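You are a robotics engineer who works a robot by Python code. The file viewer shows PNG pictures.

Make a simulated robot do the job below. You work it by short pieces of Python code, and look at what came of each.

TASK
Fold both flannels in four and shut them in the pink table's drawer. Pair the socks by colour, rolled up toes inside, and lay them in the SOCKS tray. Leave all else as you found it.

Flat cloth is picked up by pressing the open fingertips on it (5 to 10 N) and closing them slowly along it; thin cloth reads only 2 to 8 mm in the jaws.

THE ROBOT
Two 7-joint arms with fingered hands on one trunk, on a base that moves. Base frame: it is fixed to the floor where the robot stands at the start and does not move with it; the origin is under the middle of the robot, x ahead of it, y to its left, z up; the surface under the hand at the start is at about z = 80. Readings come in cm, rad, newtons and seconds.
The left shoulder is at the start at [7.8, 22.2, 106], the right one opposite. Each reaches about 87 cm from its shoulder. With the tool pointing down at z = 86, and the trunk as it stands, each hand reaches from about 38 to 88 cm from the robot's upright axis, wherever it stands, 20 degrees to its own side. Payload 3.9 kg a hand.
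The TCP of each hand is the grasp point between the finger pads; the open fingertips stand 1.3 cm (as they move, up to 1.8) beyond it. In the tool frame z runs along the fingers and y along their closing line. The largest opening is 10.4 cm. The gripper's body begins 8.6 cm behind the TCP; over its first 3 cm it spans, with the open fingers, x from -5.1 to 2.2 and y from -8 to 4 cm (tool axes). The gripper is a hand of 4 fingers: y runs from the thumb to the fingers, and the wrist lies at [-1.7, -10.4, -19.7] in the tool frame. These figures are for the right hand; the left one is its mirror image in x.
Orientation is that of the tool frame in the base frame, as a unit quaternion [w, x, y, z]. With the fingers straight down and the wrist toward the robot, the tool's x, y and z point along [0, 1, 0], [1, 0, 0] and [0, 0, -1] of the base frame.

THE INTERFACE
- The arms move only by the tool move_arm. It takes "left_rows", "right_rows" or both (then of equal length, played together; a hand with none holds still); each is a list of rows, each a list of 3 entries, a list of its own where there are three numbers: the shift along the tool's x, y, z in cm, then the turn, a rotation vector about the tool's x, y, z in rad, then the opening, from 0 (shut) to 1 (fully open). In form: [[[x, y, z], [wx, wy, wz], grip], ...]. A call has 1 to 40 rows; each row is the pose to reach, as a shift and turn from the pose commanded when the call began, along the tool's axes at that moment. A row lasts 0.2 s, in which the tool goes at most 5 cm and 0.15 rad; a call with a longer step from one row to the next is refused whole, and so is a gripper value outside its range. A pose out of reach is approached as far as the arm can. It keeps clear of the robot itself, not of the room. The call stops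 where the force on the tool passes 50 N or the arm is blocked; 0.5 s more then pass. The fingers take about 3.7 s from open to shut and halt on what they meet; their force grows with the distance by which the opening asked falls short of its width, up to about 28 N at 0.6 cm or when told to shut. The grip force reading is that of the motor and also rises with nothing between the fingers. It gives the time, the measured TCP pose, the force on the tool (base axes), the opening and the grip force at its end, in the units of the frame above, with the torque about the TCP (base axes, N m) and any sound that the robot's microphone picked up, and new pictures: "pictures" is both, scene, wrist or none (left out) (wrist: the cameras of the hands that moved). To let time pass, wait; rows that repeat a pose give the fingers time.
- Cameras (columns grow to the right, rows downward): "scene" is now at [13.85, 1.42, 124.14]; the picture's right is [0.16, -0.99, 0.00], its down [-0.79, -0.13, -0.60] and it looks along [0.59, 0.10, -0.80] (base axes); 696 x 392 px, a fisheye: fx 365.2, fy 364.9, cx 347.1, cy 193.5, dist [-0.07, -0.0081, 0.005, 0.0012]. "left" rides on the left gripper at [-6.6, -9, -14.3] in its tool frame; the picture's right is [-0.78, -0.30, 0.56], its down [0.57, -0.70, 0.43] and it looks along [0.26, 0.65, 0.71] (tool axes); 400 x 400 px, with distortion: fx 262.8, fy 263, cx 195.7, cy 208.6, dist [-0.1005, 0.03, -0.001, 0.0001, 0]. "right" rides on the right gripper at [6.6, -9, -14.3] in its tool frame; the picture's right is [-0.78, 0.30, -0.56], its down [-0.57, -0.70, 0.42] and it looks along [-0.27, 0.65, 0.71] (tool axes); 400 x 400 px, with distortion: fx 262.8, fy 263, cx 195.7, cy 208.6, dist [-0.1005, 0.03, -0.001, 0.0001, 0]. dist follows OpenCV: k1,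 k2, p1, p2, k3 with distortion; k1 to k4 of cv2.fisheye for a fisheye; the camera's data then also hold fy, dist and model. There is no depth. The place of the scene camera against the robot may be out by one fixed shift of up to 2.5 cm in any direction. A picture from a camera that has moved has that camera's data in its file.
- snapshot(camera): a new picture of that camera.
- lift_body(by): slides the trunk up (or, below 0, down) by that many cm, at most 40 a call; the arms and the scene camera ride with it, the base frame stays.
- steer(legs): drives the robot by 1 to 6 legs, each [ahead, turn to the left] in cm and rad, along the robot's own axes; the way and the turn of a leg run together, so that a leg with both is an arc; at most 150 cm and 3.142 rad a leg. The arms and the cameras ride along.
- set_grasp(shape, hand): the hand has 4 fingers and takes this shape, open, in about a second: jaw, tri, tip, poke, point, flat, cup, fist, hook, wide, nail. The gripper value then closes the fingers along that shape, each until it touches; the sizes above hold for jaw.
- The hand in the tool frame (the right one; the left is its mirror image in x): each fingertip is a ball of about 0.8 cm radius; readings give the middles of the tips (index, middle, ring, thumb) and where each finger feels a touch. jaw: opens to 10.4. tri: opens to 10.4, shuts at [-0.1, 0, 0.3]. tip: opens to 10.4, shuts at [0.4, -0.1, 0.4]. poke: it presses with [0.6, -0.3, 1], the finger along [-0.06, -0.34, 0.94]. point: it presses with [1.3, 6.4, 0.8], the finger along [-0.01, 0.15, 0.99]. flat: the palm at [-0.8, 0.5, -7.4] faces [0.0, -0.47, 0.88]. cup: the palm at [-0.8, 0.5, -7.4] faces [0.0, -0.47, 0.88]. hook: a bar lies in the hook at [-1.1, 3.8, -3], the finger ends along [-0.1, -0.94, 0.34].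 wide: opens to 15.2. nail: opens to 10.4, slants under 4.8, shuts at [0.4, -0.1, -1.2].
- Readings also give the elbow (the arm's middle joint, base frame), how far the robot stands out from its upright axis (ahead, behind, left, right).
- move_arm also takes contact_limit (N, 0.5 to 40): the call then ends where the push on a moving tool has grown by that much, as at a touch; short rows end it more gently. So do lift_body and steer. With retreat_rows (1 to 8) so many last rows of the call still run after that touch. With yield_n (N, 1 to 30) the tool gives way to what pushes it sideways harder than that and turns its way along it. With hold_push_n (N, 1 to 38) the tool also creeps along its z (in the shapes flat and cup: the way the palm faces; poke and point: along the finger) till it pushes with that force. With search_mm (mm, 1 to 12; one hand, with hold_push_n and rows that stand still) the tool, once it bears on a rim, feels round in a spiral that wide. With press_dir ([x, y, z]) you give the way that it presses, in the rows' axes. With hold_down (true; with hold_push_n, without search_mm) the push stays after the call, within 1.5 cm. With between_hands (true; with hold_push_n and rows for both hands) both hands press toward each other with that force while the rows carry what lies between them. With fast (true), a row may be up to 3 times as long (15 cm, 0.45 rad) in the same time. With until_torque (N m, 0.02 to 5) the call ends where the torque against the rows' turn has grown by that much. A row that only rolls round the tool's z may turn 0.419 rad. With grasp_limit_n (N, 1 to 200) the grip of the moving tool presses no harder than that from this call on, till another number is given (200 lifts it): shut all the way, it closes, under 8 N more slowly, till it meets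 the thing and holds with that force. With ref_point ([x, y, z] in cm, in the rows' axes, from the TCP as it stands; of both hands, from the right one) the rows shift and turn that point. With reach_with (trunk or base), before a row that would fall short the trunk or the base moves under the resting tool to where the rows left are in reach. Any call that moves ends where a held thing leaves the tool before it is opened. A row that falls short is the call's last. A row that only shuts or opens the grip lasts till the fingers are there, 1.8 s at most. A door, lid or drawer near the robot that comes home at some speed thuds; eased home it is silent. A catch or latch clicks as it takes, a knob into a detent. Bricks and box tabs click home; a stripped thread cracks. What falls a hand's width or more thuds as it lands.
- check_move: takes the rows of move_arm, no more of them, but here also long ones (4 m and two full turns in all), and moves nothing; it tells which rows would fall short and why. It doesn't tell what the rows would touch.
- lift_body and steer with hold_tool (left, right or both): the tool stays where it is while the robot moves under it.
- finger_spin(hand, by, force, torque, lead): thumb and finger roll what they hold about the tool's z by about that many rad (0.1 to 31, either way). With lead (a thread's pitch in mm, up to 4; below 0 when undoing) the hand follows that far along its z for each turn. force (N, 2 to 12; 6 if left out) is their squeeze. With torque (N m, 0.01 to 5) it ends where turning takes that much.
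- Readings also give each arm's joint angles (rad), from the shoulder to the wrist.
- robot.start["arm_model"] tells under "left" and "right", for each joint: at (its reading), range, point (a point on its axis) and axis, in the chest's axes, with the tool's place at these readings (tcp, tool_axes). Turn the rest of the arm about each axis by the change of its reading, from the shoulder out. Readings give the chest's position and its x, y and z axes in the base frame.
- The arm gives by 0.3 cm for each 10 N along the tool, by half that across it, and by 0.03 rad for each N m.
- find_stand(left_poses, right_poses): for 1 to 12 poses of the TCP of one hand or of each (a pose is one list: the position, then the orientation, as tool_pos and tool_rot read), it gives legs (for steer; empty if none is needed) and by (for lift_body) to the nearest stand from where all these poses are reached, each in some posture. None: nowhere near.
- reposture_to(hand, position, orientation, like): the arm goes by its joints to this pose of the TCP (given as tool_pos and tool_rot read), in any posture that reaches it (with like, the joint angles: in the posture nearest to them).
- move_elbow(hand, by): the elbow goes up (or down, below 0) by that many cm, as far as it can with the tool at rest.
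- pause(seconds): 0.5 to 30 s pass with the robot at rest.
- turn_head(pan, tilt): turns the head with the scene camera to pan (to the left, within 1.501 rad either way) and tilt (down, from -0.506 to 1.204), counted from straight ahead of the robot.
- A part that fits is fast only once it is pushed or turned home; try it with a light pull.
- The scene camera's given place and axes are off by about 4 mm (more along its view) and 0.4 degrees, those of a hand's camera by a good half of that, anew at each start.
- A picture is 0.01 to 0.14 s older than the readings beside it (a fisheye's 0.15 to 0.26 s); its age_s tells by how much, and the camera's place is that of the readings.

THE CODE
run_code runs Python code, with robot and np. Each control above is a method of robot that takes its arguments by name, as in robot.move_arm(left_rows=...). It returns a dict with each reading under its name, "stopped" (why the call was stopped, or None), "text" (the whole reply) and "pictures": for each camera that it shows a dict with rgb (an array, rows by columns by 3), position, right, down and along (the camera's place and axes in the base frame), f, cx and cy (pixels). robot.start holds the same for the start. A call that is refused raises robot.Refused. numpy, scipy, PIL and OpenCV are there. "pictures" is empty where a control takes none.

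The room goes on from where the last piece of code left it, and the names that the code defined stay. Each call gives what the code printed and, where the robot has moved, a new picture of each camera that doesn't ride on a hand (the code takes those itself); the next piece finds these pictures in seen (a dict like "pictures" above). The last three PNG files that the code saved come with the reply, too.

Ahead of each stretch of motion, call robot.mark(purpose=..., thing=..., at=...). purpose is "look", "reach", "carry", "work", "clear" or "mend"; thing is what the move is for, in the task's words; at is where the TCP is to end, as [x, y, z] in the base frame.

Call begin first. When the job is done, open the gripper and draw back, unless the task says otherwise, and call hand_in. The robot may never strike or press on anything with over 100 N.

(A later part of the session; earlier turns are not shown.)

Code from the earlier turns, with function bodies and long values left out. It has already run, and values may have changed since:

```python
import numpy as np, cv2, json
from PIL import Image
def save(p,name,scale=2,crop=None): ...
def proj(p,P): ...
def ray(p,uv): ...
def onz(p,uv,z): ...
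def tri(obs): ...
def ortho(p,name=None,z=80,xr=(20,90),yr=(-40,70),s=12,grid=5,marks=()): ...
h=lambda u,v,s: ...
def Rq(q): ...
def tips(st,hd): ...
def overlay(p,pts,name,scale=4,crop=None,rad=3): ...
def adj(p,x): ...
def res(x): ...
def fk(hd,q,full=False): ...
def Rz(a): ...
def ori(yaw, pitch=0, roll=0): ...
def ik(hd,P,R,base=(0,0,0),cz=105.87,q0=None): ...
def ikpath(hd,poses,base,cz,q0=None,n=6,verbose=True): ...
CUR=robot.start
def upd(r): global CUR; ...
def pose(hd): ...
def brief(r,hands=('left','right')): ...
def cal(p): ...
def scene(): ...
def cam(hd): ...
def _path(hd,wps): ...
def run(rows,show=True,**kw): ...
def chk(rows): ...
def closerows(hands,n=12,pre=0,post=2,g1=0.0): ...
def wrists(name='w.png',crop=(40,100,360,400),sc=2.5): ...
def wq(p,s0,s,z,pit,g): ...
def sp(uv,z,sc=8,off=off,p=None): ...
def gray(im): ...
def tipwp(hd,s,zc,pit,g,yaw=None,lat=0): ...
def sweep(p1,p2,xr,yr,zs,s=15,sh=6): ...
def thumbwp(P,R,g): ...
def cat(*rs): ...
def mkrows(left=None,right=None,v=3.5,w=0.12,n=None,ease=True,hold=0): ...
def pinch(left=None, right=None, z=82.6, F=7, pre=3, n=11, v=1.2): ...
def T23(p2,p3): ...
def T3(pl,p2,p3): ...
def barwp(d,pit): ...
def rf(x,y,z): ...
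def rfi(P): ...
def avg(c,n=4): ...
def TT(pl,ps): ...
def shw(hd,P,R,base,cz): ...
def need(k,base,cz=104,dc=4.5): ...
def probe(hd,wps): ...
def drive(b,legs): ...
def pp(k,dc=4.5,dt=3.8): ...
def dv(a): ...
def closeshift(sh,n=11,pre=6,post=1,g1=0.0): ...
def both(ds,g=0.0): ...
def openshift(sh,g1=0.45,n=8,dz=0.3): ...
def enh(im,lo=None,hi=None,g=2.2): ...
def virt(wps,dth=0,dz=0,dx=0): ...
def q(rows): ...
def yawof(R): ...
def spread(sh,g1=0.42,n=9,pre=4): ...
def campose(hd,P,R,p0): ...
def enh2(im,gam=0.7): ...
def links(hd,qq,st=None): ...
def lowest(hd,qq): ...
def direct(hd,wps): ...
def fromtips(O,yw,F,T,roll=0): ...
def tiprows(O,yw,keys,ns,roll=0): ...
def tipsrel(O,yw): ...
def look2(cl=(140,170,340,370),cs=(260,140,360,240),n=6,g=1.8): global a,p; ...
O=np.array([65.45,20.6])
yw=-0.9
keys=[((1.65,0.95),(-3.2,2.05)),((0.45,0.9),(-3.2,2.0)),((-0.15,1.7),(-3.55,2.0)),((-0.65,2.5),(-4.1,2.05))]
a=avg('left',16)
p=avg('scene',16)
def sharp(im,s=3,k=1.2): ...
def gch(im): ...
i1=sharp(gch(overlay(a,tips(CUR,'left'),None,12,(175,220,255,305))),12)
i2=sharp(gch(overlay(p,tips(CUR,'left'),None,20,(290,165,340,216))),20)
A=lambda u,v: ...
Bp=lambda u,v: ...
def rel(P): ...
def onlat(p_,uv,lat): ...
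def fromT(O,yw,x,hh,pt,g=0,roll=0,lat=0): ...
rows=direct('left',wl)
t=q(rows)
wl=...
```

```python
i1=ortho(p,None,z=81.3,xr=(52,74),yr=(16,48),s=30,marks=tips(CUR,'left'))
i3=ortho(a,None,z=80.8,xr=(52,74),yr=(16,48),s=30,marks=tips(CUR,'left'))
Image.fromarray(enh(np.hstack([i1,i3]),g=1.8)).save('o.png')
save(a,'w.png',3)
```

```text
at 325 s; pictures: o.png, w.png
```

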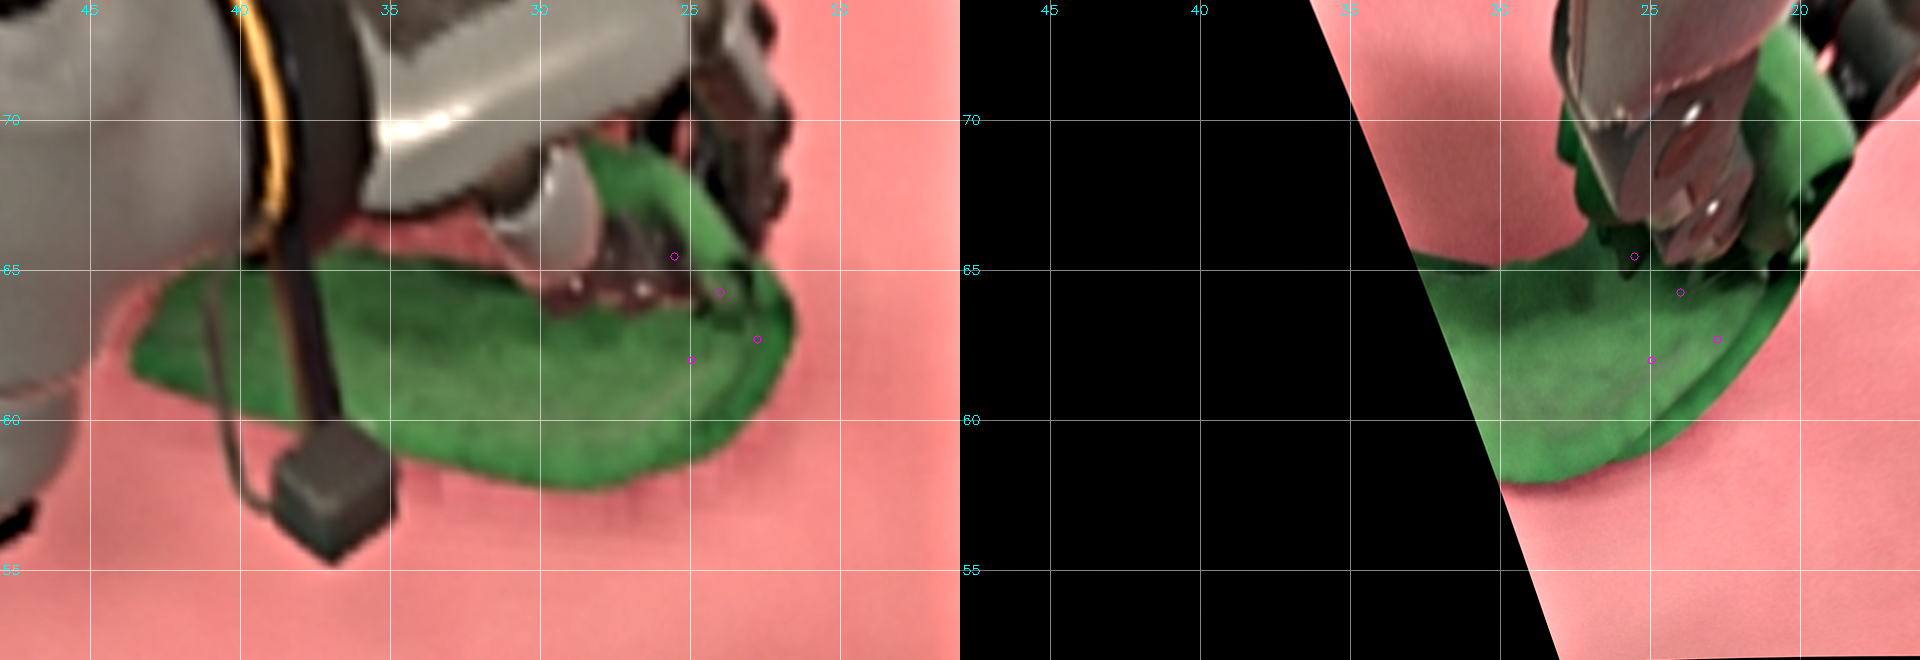

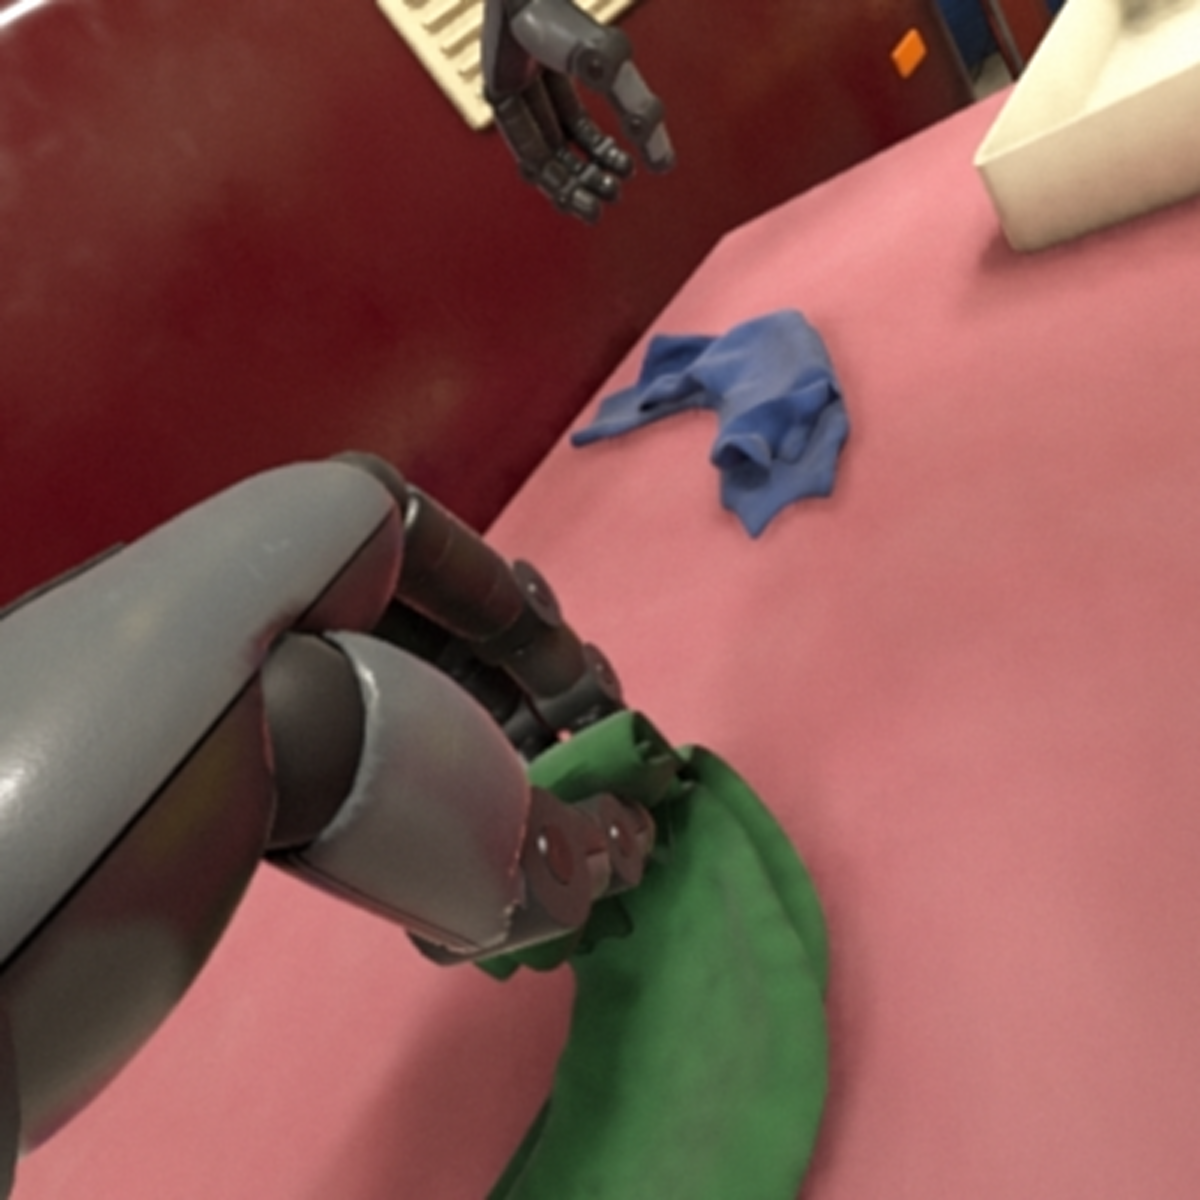

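```python
wl=[((62.25,24.9,84.9),ori(-1.05,0.58,-0.03),0),((62.0,26.3,84.0),ori(-1.25,0.6),0),((61.65,28.8,83.15),ori(-1.45,0.6),0)]
rows=mkrows(left=wl,v=1.0,w=0.1); t=q(rows); print(t,len(rows['left_rows']))
if t=='OK':
    robot.mark(purpose='work',thing='green socks',at=[61.6,28.8,83.1])
    r=run(rows); print(lowest('left',CUR['left_joint angles'])); look2((140,190,340,390),(235,145,335,245))
```

```text
OK 11
t 330.4 stopped: None base [12.06, 22.69, -0.242] chest z 113.17
  left [61.79, 28.75, 83.13] yaw -1.45 z [ 0.07 -0.56 -0.82] F [-0.4, 0.2, 0.4] gap 1.08 gf 9.9 q [-0.033, 1.093, -0.405, 1.765, -0.749, 0.805, 1.475]
   left joints allow a turn about the tool's z of [6.283, -3.142]
(np.float64(2.9), array([-0.13,  0.3 , -0.95]), np.float64(98.8))
at 331 s; pictures: scene, w.png
```

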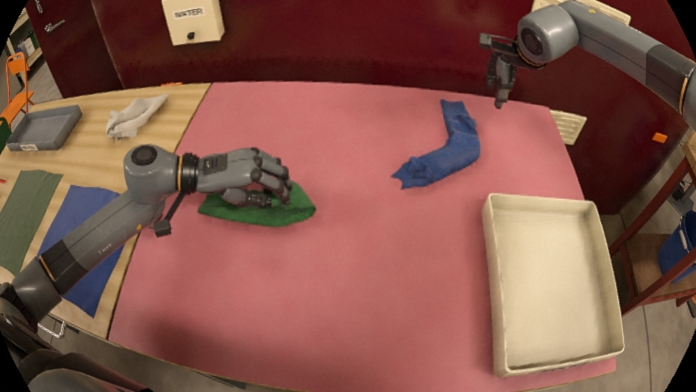

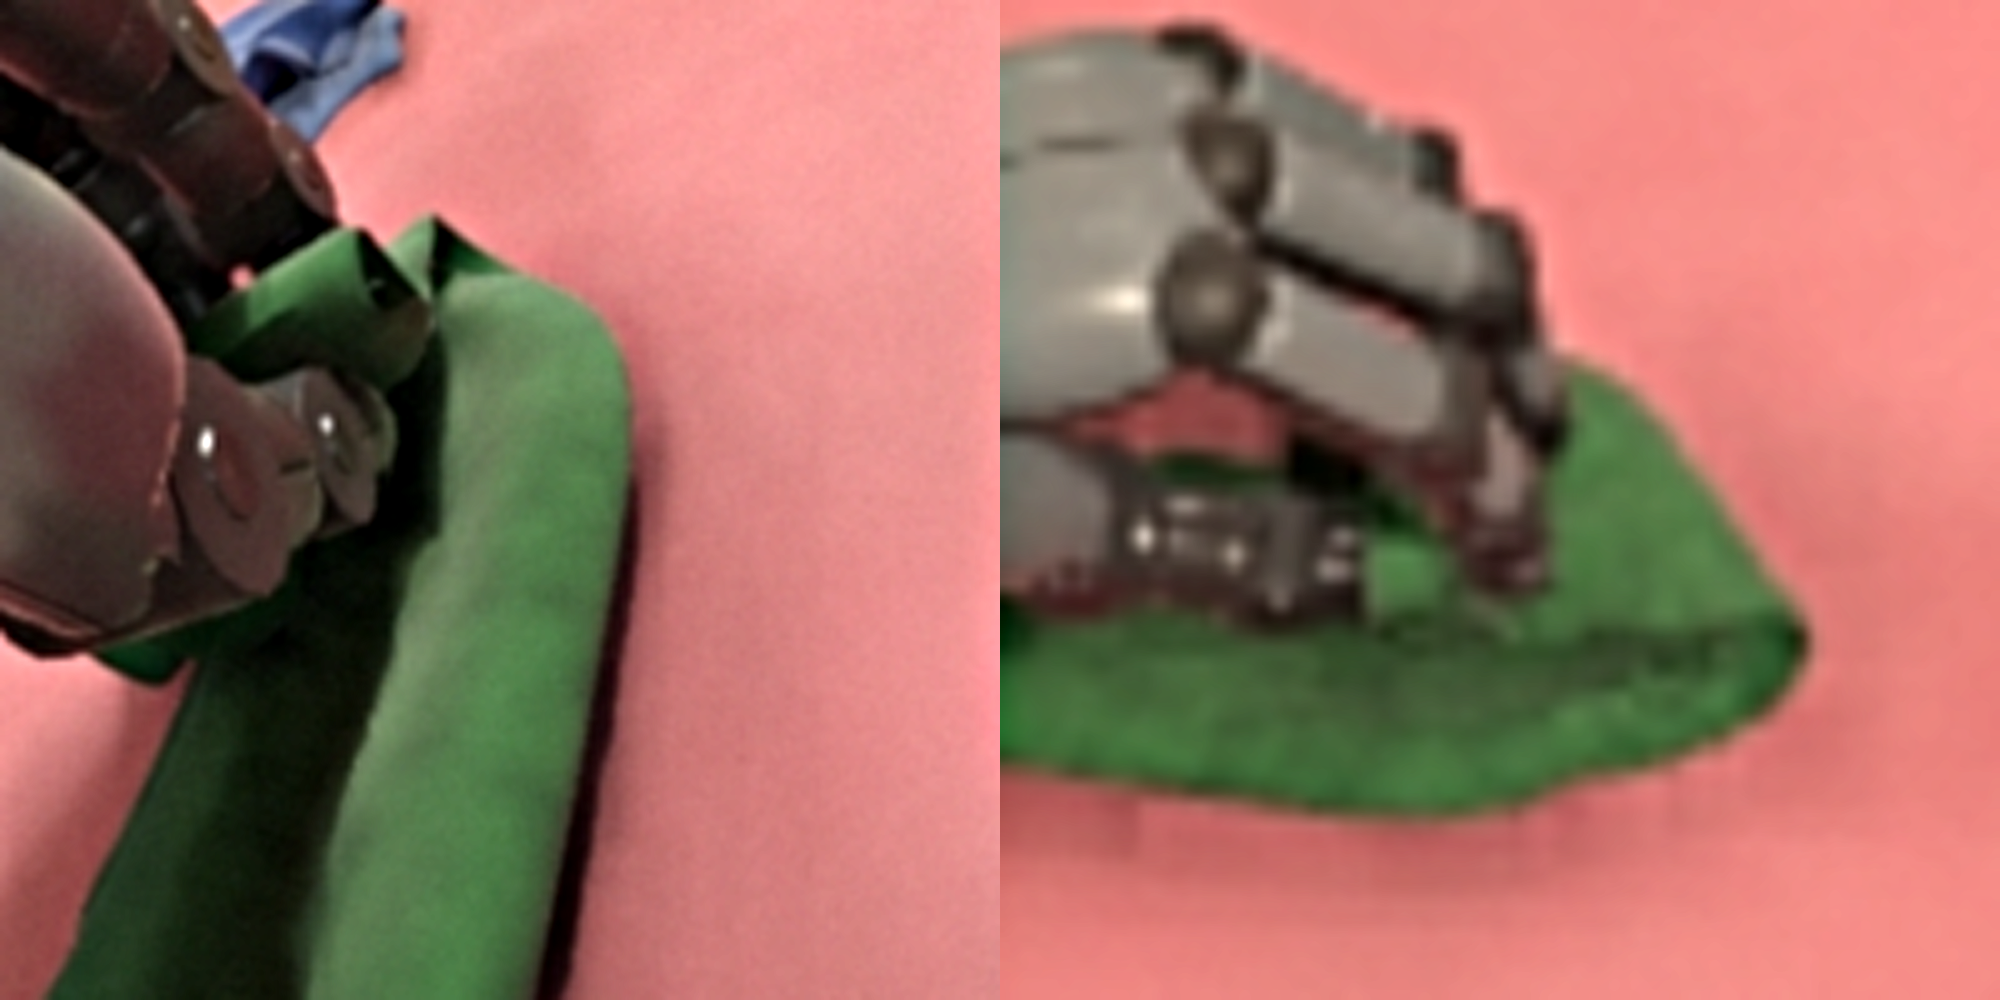

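```python
def avgf(c,n):
    ps=[(scene() if c=='scene' else cam(c)) for _ in range(n)]
    p_=dict(ps[0]); p_['f32']=np.mean([x['rgb'].astype(np.float32) for x in ps],0); p_['rgb']=p_['f32'].astype(np.uint8); return p_
def bright(p_,crop,sc,gam=0.45,k=1.0):
    x=p_['f32'][crop[1]:crop[3],crop[0]:crop[2]]
    x=cv2.resize(x,None,fx=sc,fy=sc,interpolation=cv2.INTER_CUBIC).clip(0,255)
    x=255*(x/255)**gam; x=x+k*(x-cv2.GaussianBlur(x,(0,0),sc*3))
    return x.clip(0,255).astype(np.uint8)
a=avgf('left',24); p=avgf('scene',16)
Image.fromarray(np.hstack([bright(a,(150,220,280,360),7),bright(p,(255,170,325,240),14,0.7)])).save('w.png')
i1=ortho(p,None,z=81.6,xr=(52,74),yr=(16,48),s=30,marks=tips(CUR,'left'))
Image.fromarray(enh(i1,g=1.8)).save('o.png')
```

```text
at 331 s; pictures: w.png, o.png
```

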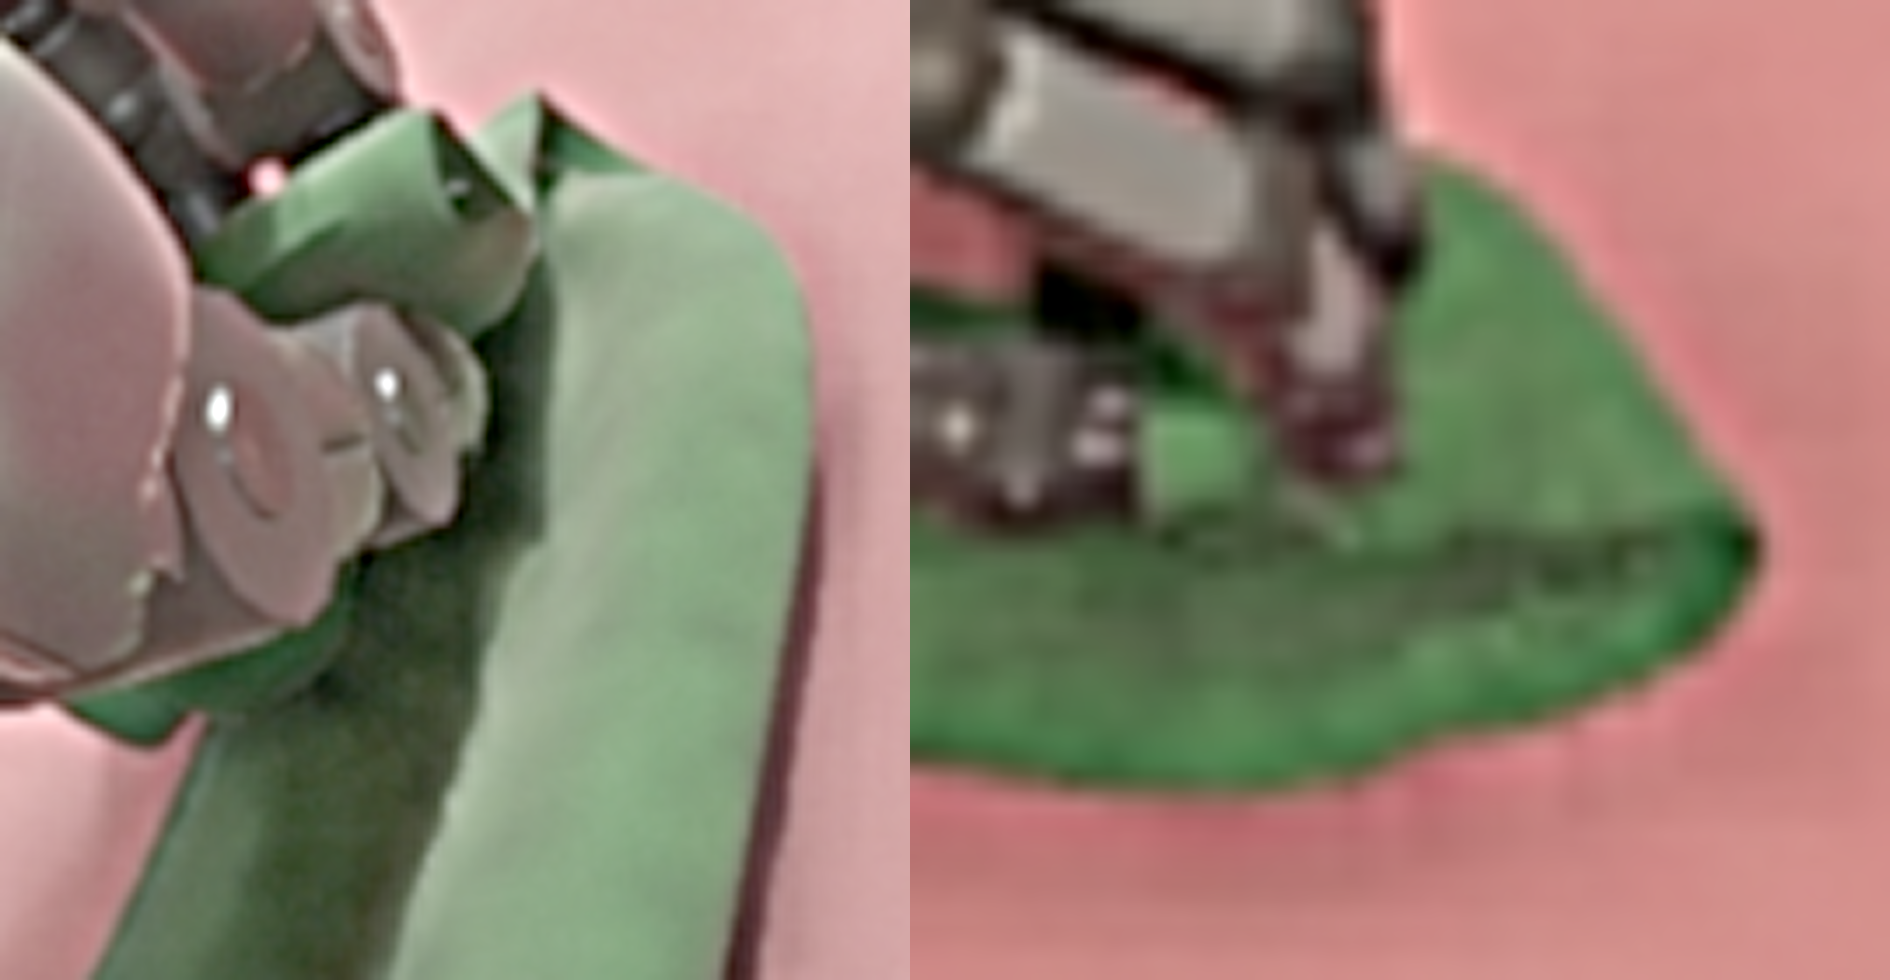

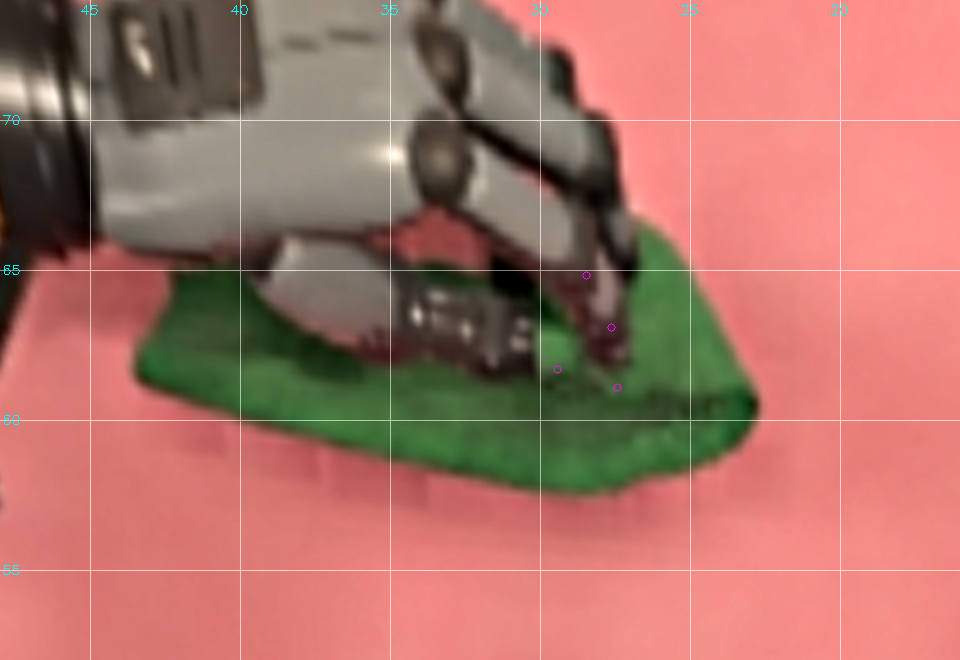

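```python
O=pose('left')[0][:2].copy(); yw=-1.45; print(tipsrel(O,yw))
keys=[((1.15,3.3),(-0.85,2.35)),((0.9,3.3),(-2.5,2.1)),((0.0,3.2),(-5.0,2.1)),((-1.3,3.0),(-7.0,2.2))]
wl=tiprows(O,yw,keys,[4,4,3]); n_=len(wl)
wl=[(P+np.array([-0.6*(i+1)/n_,0,0]),R,g) for i,(P,R,g) in enumerate(wl)]
P_,R_,g_=wl[-1]; wl+=[(P_+[0,0,dz],R_,g_) for dz in (0.5,1.6,2.8,3.3)]
rows=direct('left',wl); t=q(rows); print(t,[x[2] for x in rows['left_rows']],[round(x[1][0],2) for x in rows['left_rows']])
if t=='OK':
    robot.mark(purpose='clear',thing='green socks',at=[*map(float,wl[-1][0].round(1))])
    r=run(rows); print(lowest('left',CUR['left_joint angles']))
    a=avgf('left',10); p=avgf('scene',10)
    Image.fromarray(np.hstack([bright(a,(140,170,340,370),5,0.7),bright(p,(235,145,335,245),10,0.7)])).save('w.png')
    i1=ortho(p,None,z=81.8,xr=(52,74),yr=(18,48),s=30,marks=tips(CUR,'left'))
    i3=ortho(a,None,z=81.3,xr=(52,74),yr=(18,48),s=30,marks=tips(CUR,'left'))
    Image.fromarray(enh(np.hstack([i1,i3]),g=1.8)).save('o.png')
```

```text
[[1.23, -0.84, 3.45], [1.27, 1.17, 3.28], [0.65, 2.98, 3.31], [-0.7, -0.02, 2.35]]
OK [0.087, 0.121, 0.154, 0.188, 0.224, 0.26, 0.297, 0.334, 0.354, 0.374, 0.395, 0.395, 0.395, 0.395, 0.395] [0.2, 0.23, 0.25, 0.27, 0.3, 0.34, 0.36, 0.39, 0.42, 0.44, 0.46, 0.46, 0.46, 0.46, 0.46]
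Traceback (most recent call last):
  File "code136", line 9, in <module>
    r=run(rows); print(lowest('left',CUR['left_joint angles']))
  File "code8", line 55, in run
    r=upd(robot.move_arm(**rows,**kw))
          ~~~~~~~~~~~~~~^^^^^^^^^^^^^
Refused: row 1 steps farther than a row can; nothing moved
at 331 s; pictures: scene
```

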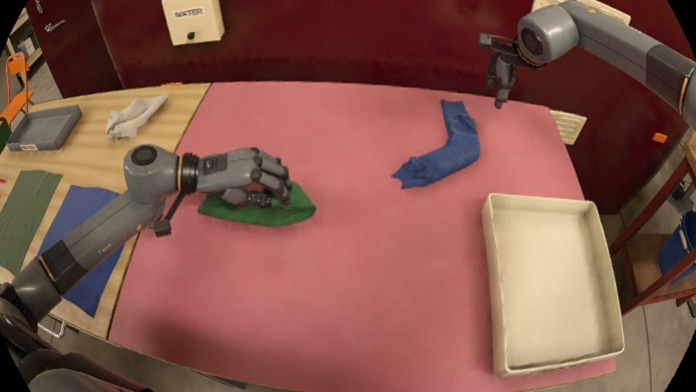

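```python
keys=[((1.1,3.5),(-0.75,2.25)),((0.9,3.5),(-2.4,2.0)),((0.0,3.25),(-5.0,2.05)),((-1.3,3.0),(-7.0,2.2))]
wl=tiprows(O,yw,keys,[4,4,3]); n_=len(wl)
wl=[(P+np.array([-0.6*(i+1)/n_,0,0]),R,g) for i,(P,R,g) in enumerate(wl)]
P_,R_,g_=wl[-1]; wl+=[(P_+[0,0,dz],R_,g_) for dz in (0.5,1.6,2.8,3.3)]
rows=direct('left',wl); t=q(rows); print(t,[x[2] for x in rows['left_rows']],[round(x[1][0],2) for x in rows['left_rows']])
def view(xr=(52,74),yr=(18,48),cs=(235,145,335,245),cl=(140,170,340,370),zs=81.8,zl=81.3):
    global a,p
    a=avgf('left',10); p=avgf('scene',10)
    Image.fromarray(np.hstack([bright(a,cl,5,0.7),bright(p,cs,10,0.7)])).save('w.png')
    i1=ortho(p,None,z=zs,xr=xr,yr=yr,s=30,marks=tips(CUR,'left'))
    i3=ortho(a,None,z=zl,xr=xr,yr=yr,s=30,marks=tips(CUR,'left'))
    Image.fromarray(enh(np.hstack([i1,i3]),g=1.8)).save('o.png')
if t=='OK':
    r=run(rows); print(lowest('left',CUR['left_joint angles'])); view()
```

```text
OK [0.089, 0.122, 0.156, 0.19, 0.225, 0.261, 0.298, 0.336, 0.355, 0.375, 0.395, 0.395, 0.395, 0.395, 0.395] [0.07, 0.11, 0.15, 0.18, 0.24, 0.29, 0.33, 0.37, 0.4, 0.44, 0.46, 0.46, 0.46, 0.46, 0.46]
t 334.6 stopped: None base [12.06, 22.69, -0.242] chest z 113.17
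  left [60.65, 32.84, 86.5] yaw -1.45 z [ 0.01 -0.14 -0.99] F [-0.4, 0.1, 0.0] gap 3.93 gf 0.0 q [0.223, 1.531, -0.555, 1.936, -0.986, 0.782, 1.997]
   left joints allow a turn about the tool's z of [5.411, -0.524]
(np.float64(15.6), array([ 0.33,  0.69, -0.64]), np.float64(111.3))
at 335 s; pictures: scene, w.png, o.png
```

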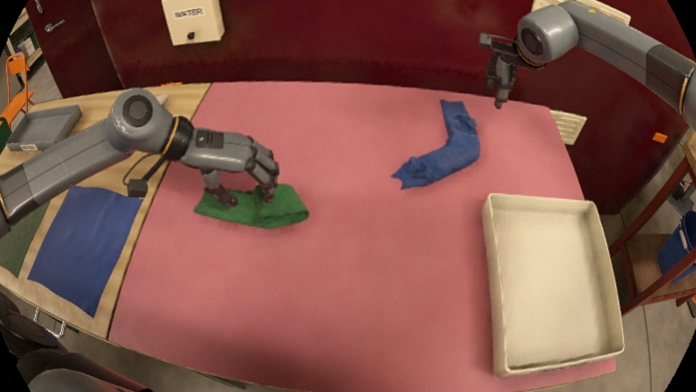

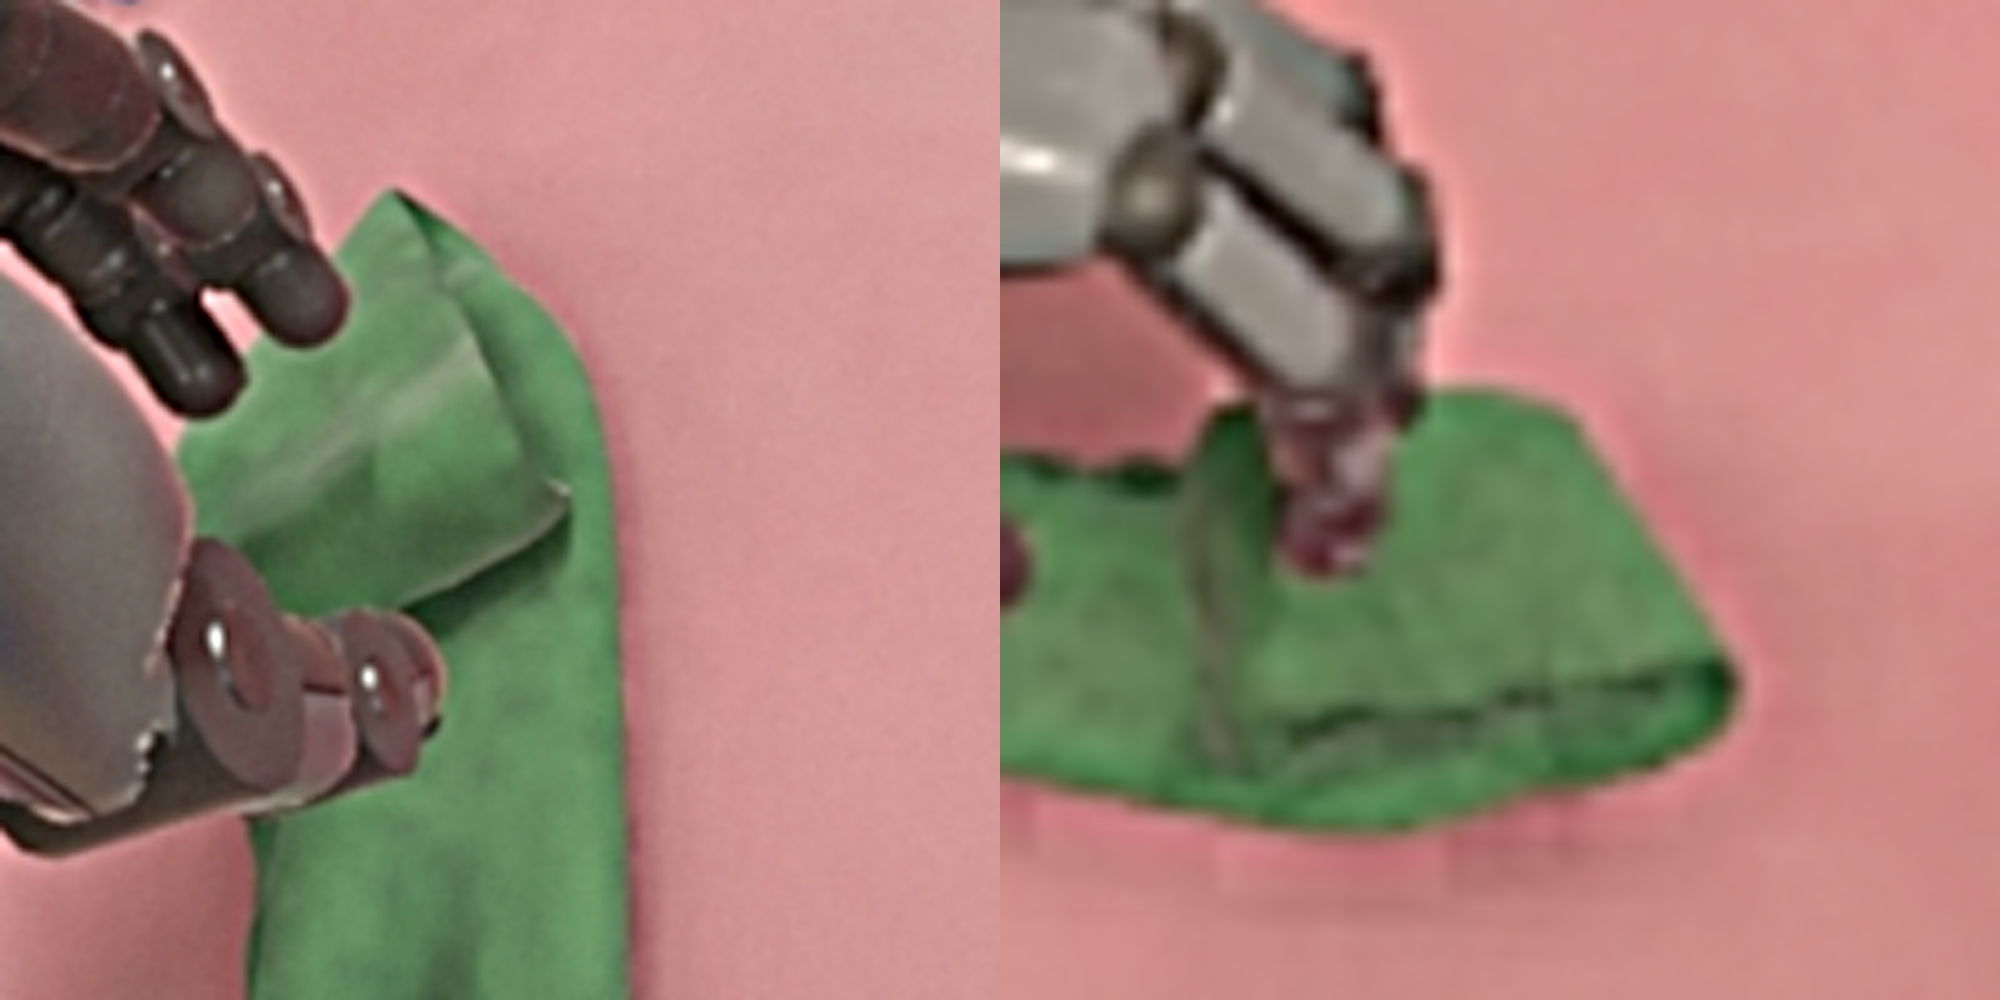

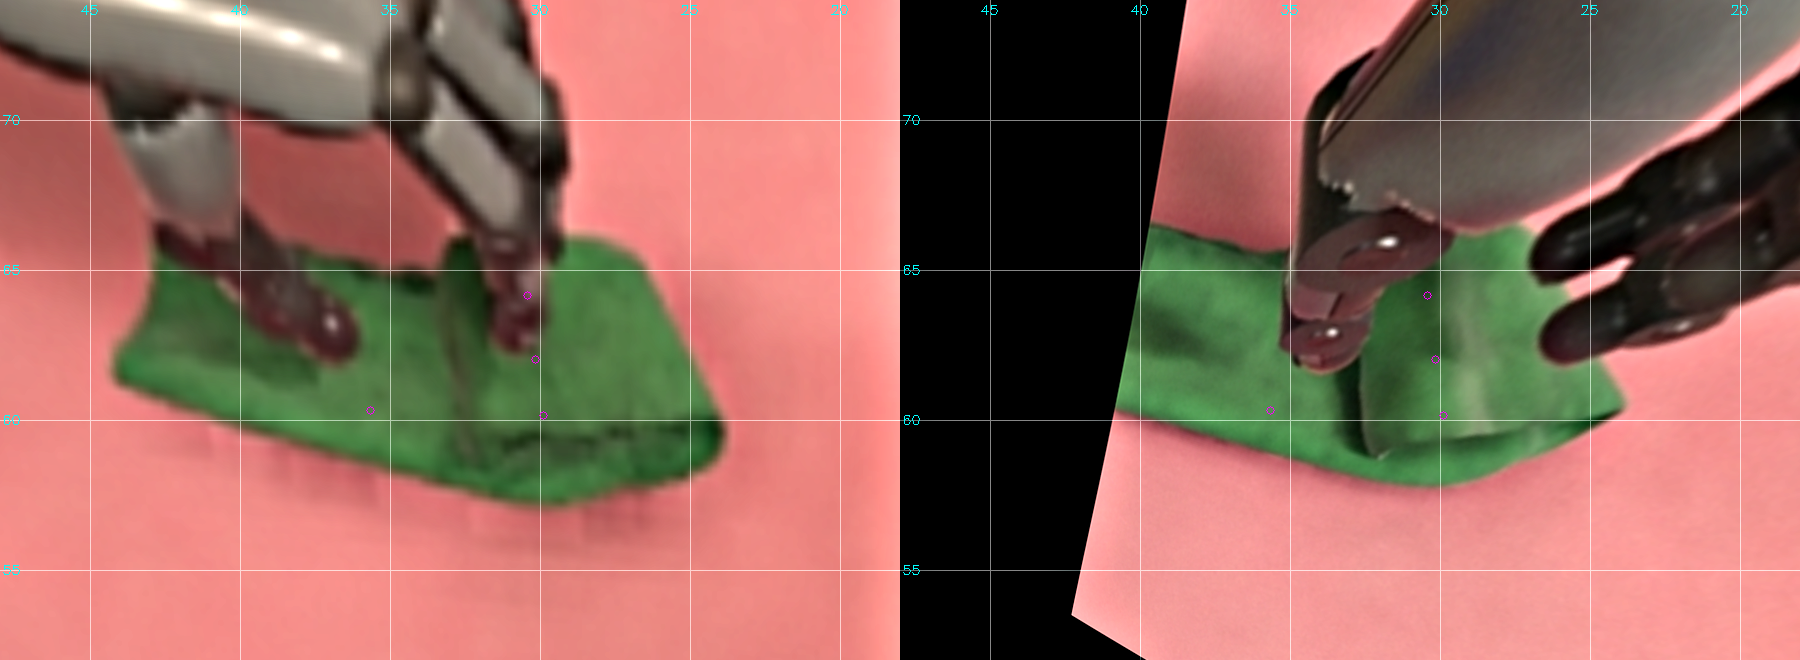

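```python
O=np.array([61.55,32.65]); yw=-1.42; print(tipsrel(O,yw))
wl=[fromtips(O,yw,(5.6,4.0),(-0.9,4.2),-0.05),fromtips(O,yw,(6.1,1.6),(-0.5,2.05),-0.08)]
rows=mkrows(left=wl,v=1.3,w=0.1); t=q(rows); print(t,len(rows['left_rows']))
if t=='OK':
    robot.mark(purpose='reach',thing='green socks',at=[*map(float,wl[-1][0].round(1))])
    r=run(rows); print(tipsrel(O,yw)); view(cl=(140,190,340,390))
```

```text
[[2.51, -1.78, 6.4], [2.54, 0.11, 6.32], [2.59, 2.27, 6.54], [-3.17, -0.75, 5.6]]
OK 7
t 336.8 stopped: None base [12.06, 22.69, -0.242] chest z 113.17
  left [62.0, 29.91, 82.44] yaw -1.42 z [-0.09  0.06 -0.99] F [0.4, 0.6, 1.5] gap 4.86 gf 0.0 q [0.572, 1.325, -0.819, 1.794, -1.328, 0.956, 2.353]
   left joints allow a turn about the tool's z of [5.585, -0.349]
[[5.96, -1.02, 1.63], [5.97, 1.08, 1.53], [5.97, 3.27, 1.61], [-0.52, 0.07, 2.15]]
at 337 s; pictures: scene, w.png, o.png
```

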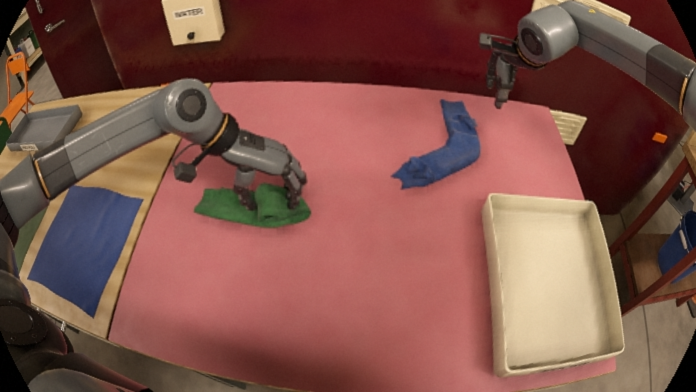

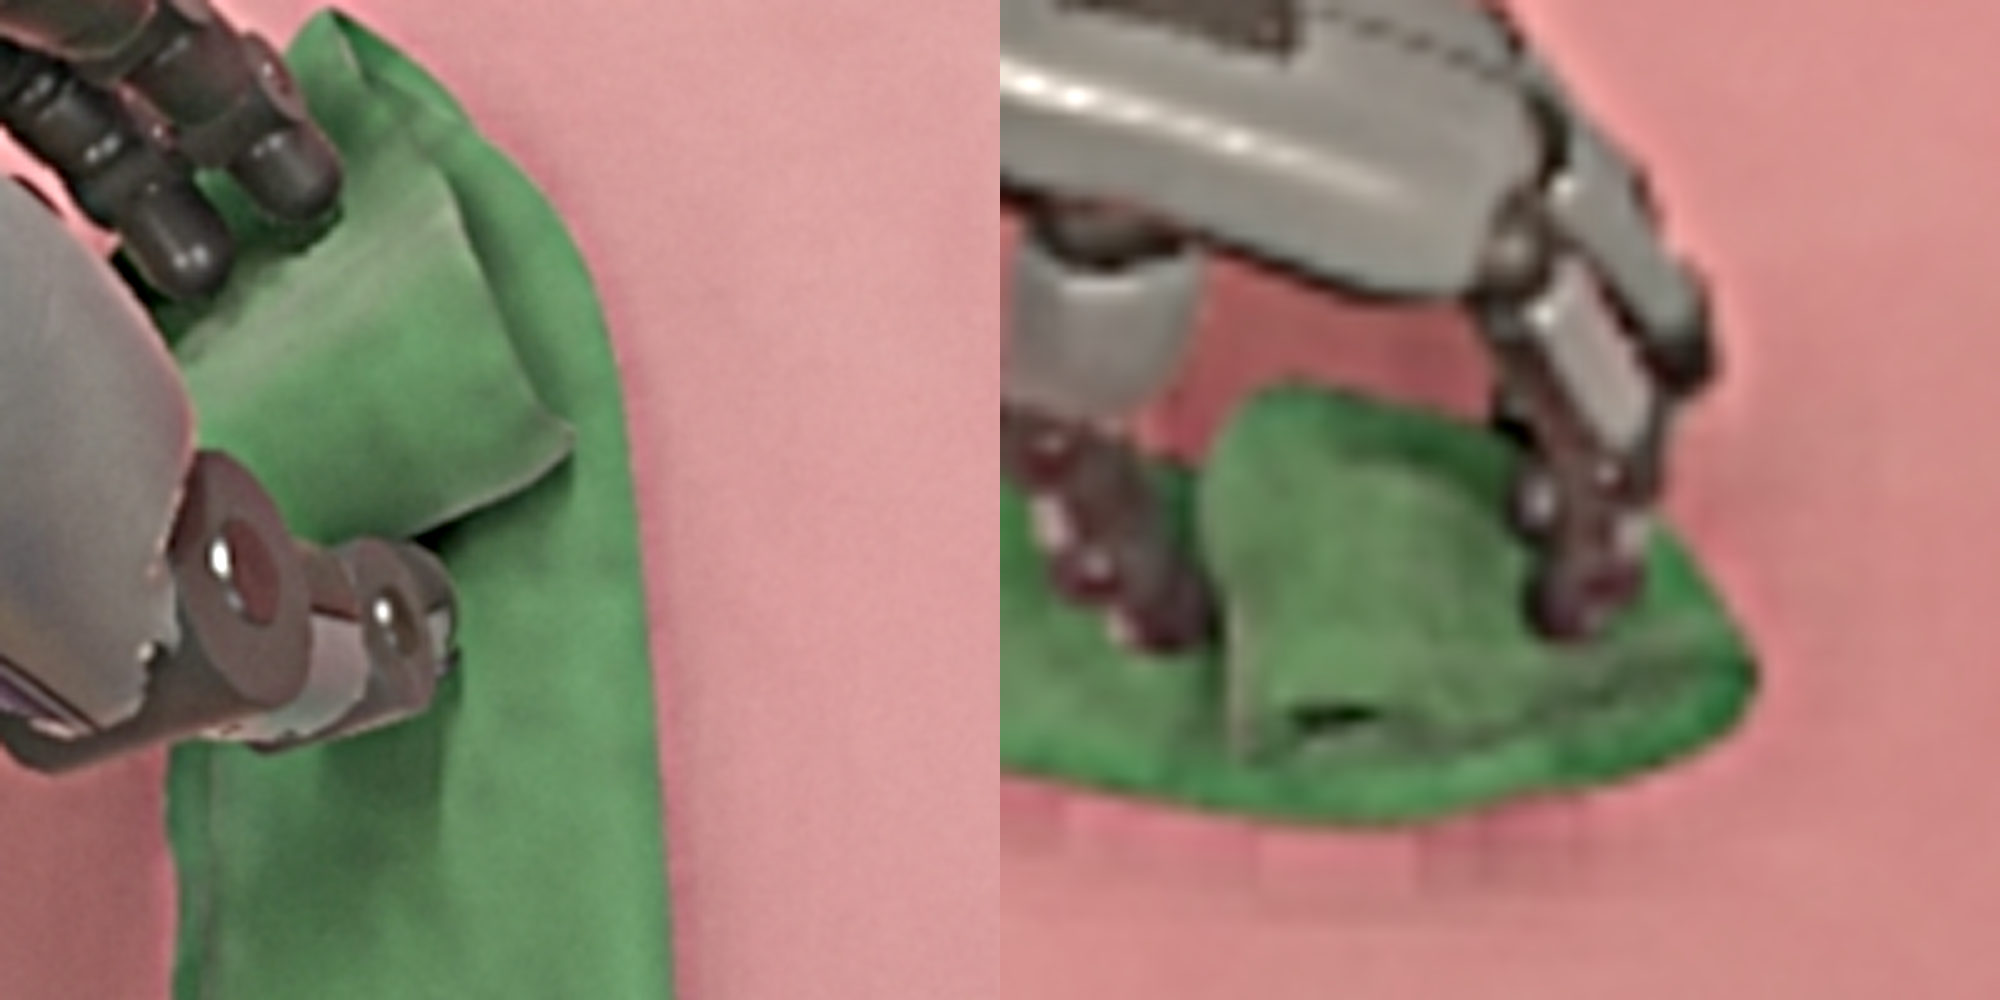

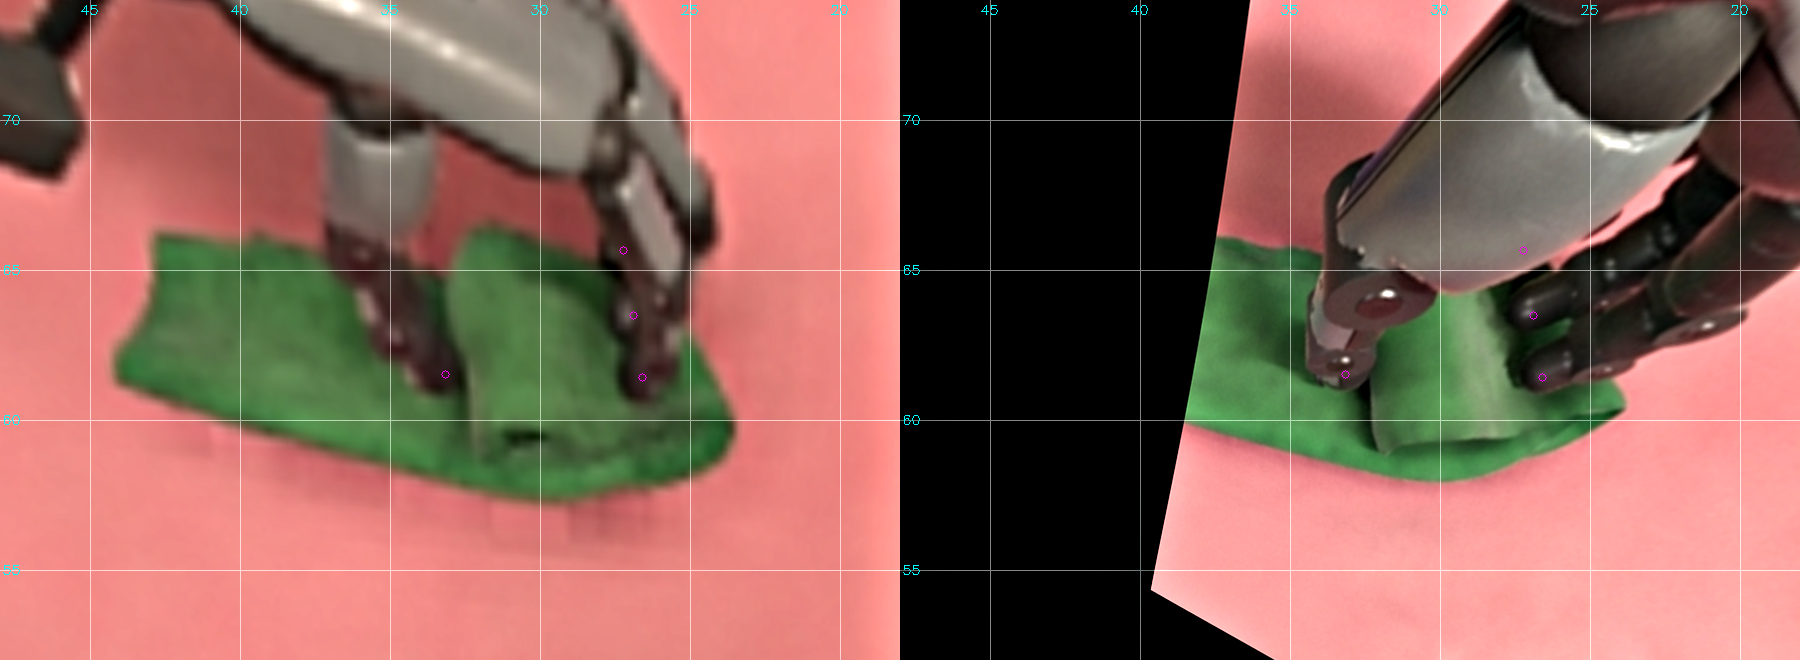

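```python
keys=[((6.1,1.6),(-0.5,2.05)),((3.9,1.55),(-0.45,2.0)),((2.9,2.05),(-0.45,1.7)),((2.3,2.3),(-0.45,1.6))]
wl=tiprows(O,yw,keys,[5,3,2],-0.08)
P_,R_,g_=wl[-1]; wl+=[(P_,R_,0.06),(P_,R_,0.0),(P_,R_,0.0)]
rows=direct('left',wl); t=q(rows); print(t,[x[2] for x in rows['left_rows']],[round(x[1][0],2) for x in rows['left_rows']])
if t=='OK':
    robot.mark(purpose='work',thing='green socks',at=[*map(float,wl[-1][0].round(1))])
    r=run(rows,grasp_limit_n=6); print(tipsrel(O,yw)); view(cl=(140,190,340,390))
```

```text
OK [0.434, 0.391, 0.348, 0.305, 0.262, 0.228, 0.196, 0.165, 0.139, 0.114, 0.06, 0.0, 0.0] [0.0, 0.01, 0.01, 0.02, 0.03, -0.03, -0.09, -0.18, -0.24, -0.32, -0.32, -0.32, -0.32]
t 340.0 stopped: None base [12.06, 22.69, -0.242] chest z 113.17
  left [61.76, 31.84, 82.47] yaw -1.44 z [-0.04 -0.26 -0.97] F [-0.4, -0.1, 0.4] gap 1.56 gf 6.1 q [0.182, 1.353, -0.583, 1.796, -0.925, 0.798, 1.845]
   left_mean force [-0.42, -0.07, 0.42]
   right_mean force [-0.19, -0.09, 0.18]
   left joints allow a turn about the tool's z of [5.236, -0.524]
[[2.15, -0.74, 2.31], [2.37, 1.21, 2.32], [1.87, 3.04, 2.16], [-0.2, 0.08, 1.93]]
at 340 s; pictures: scene, w.png, o.png
```

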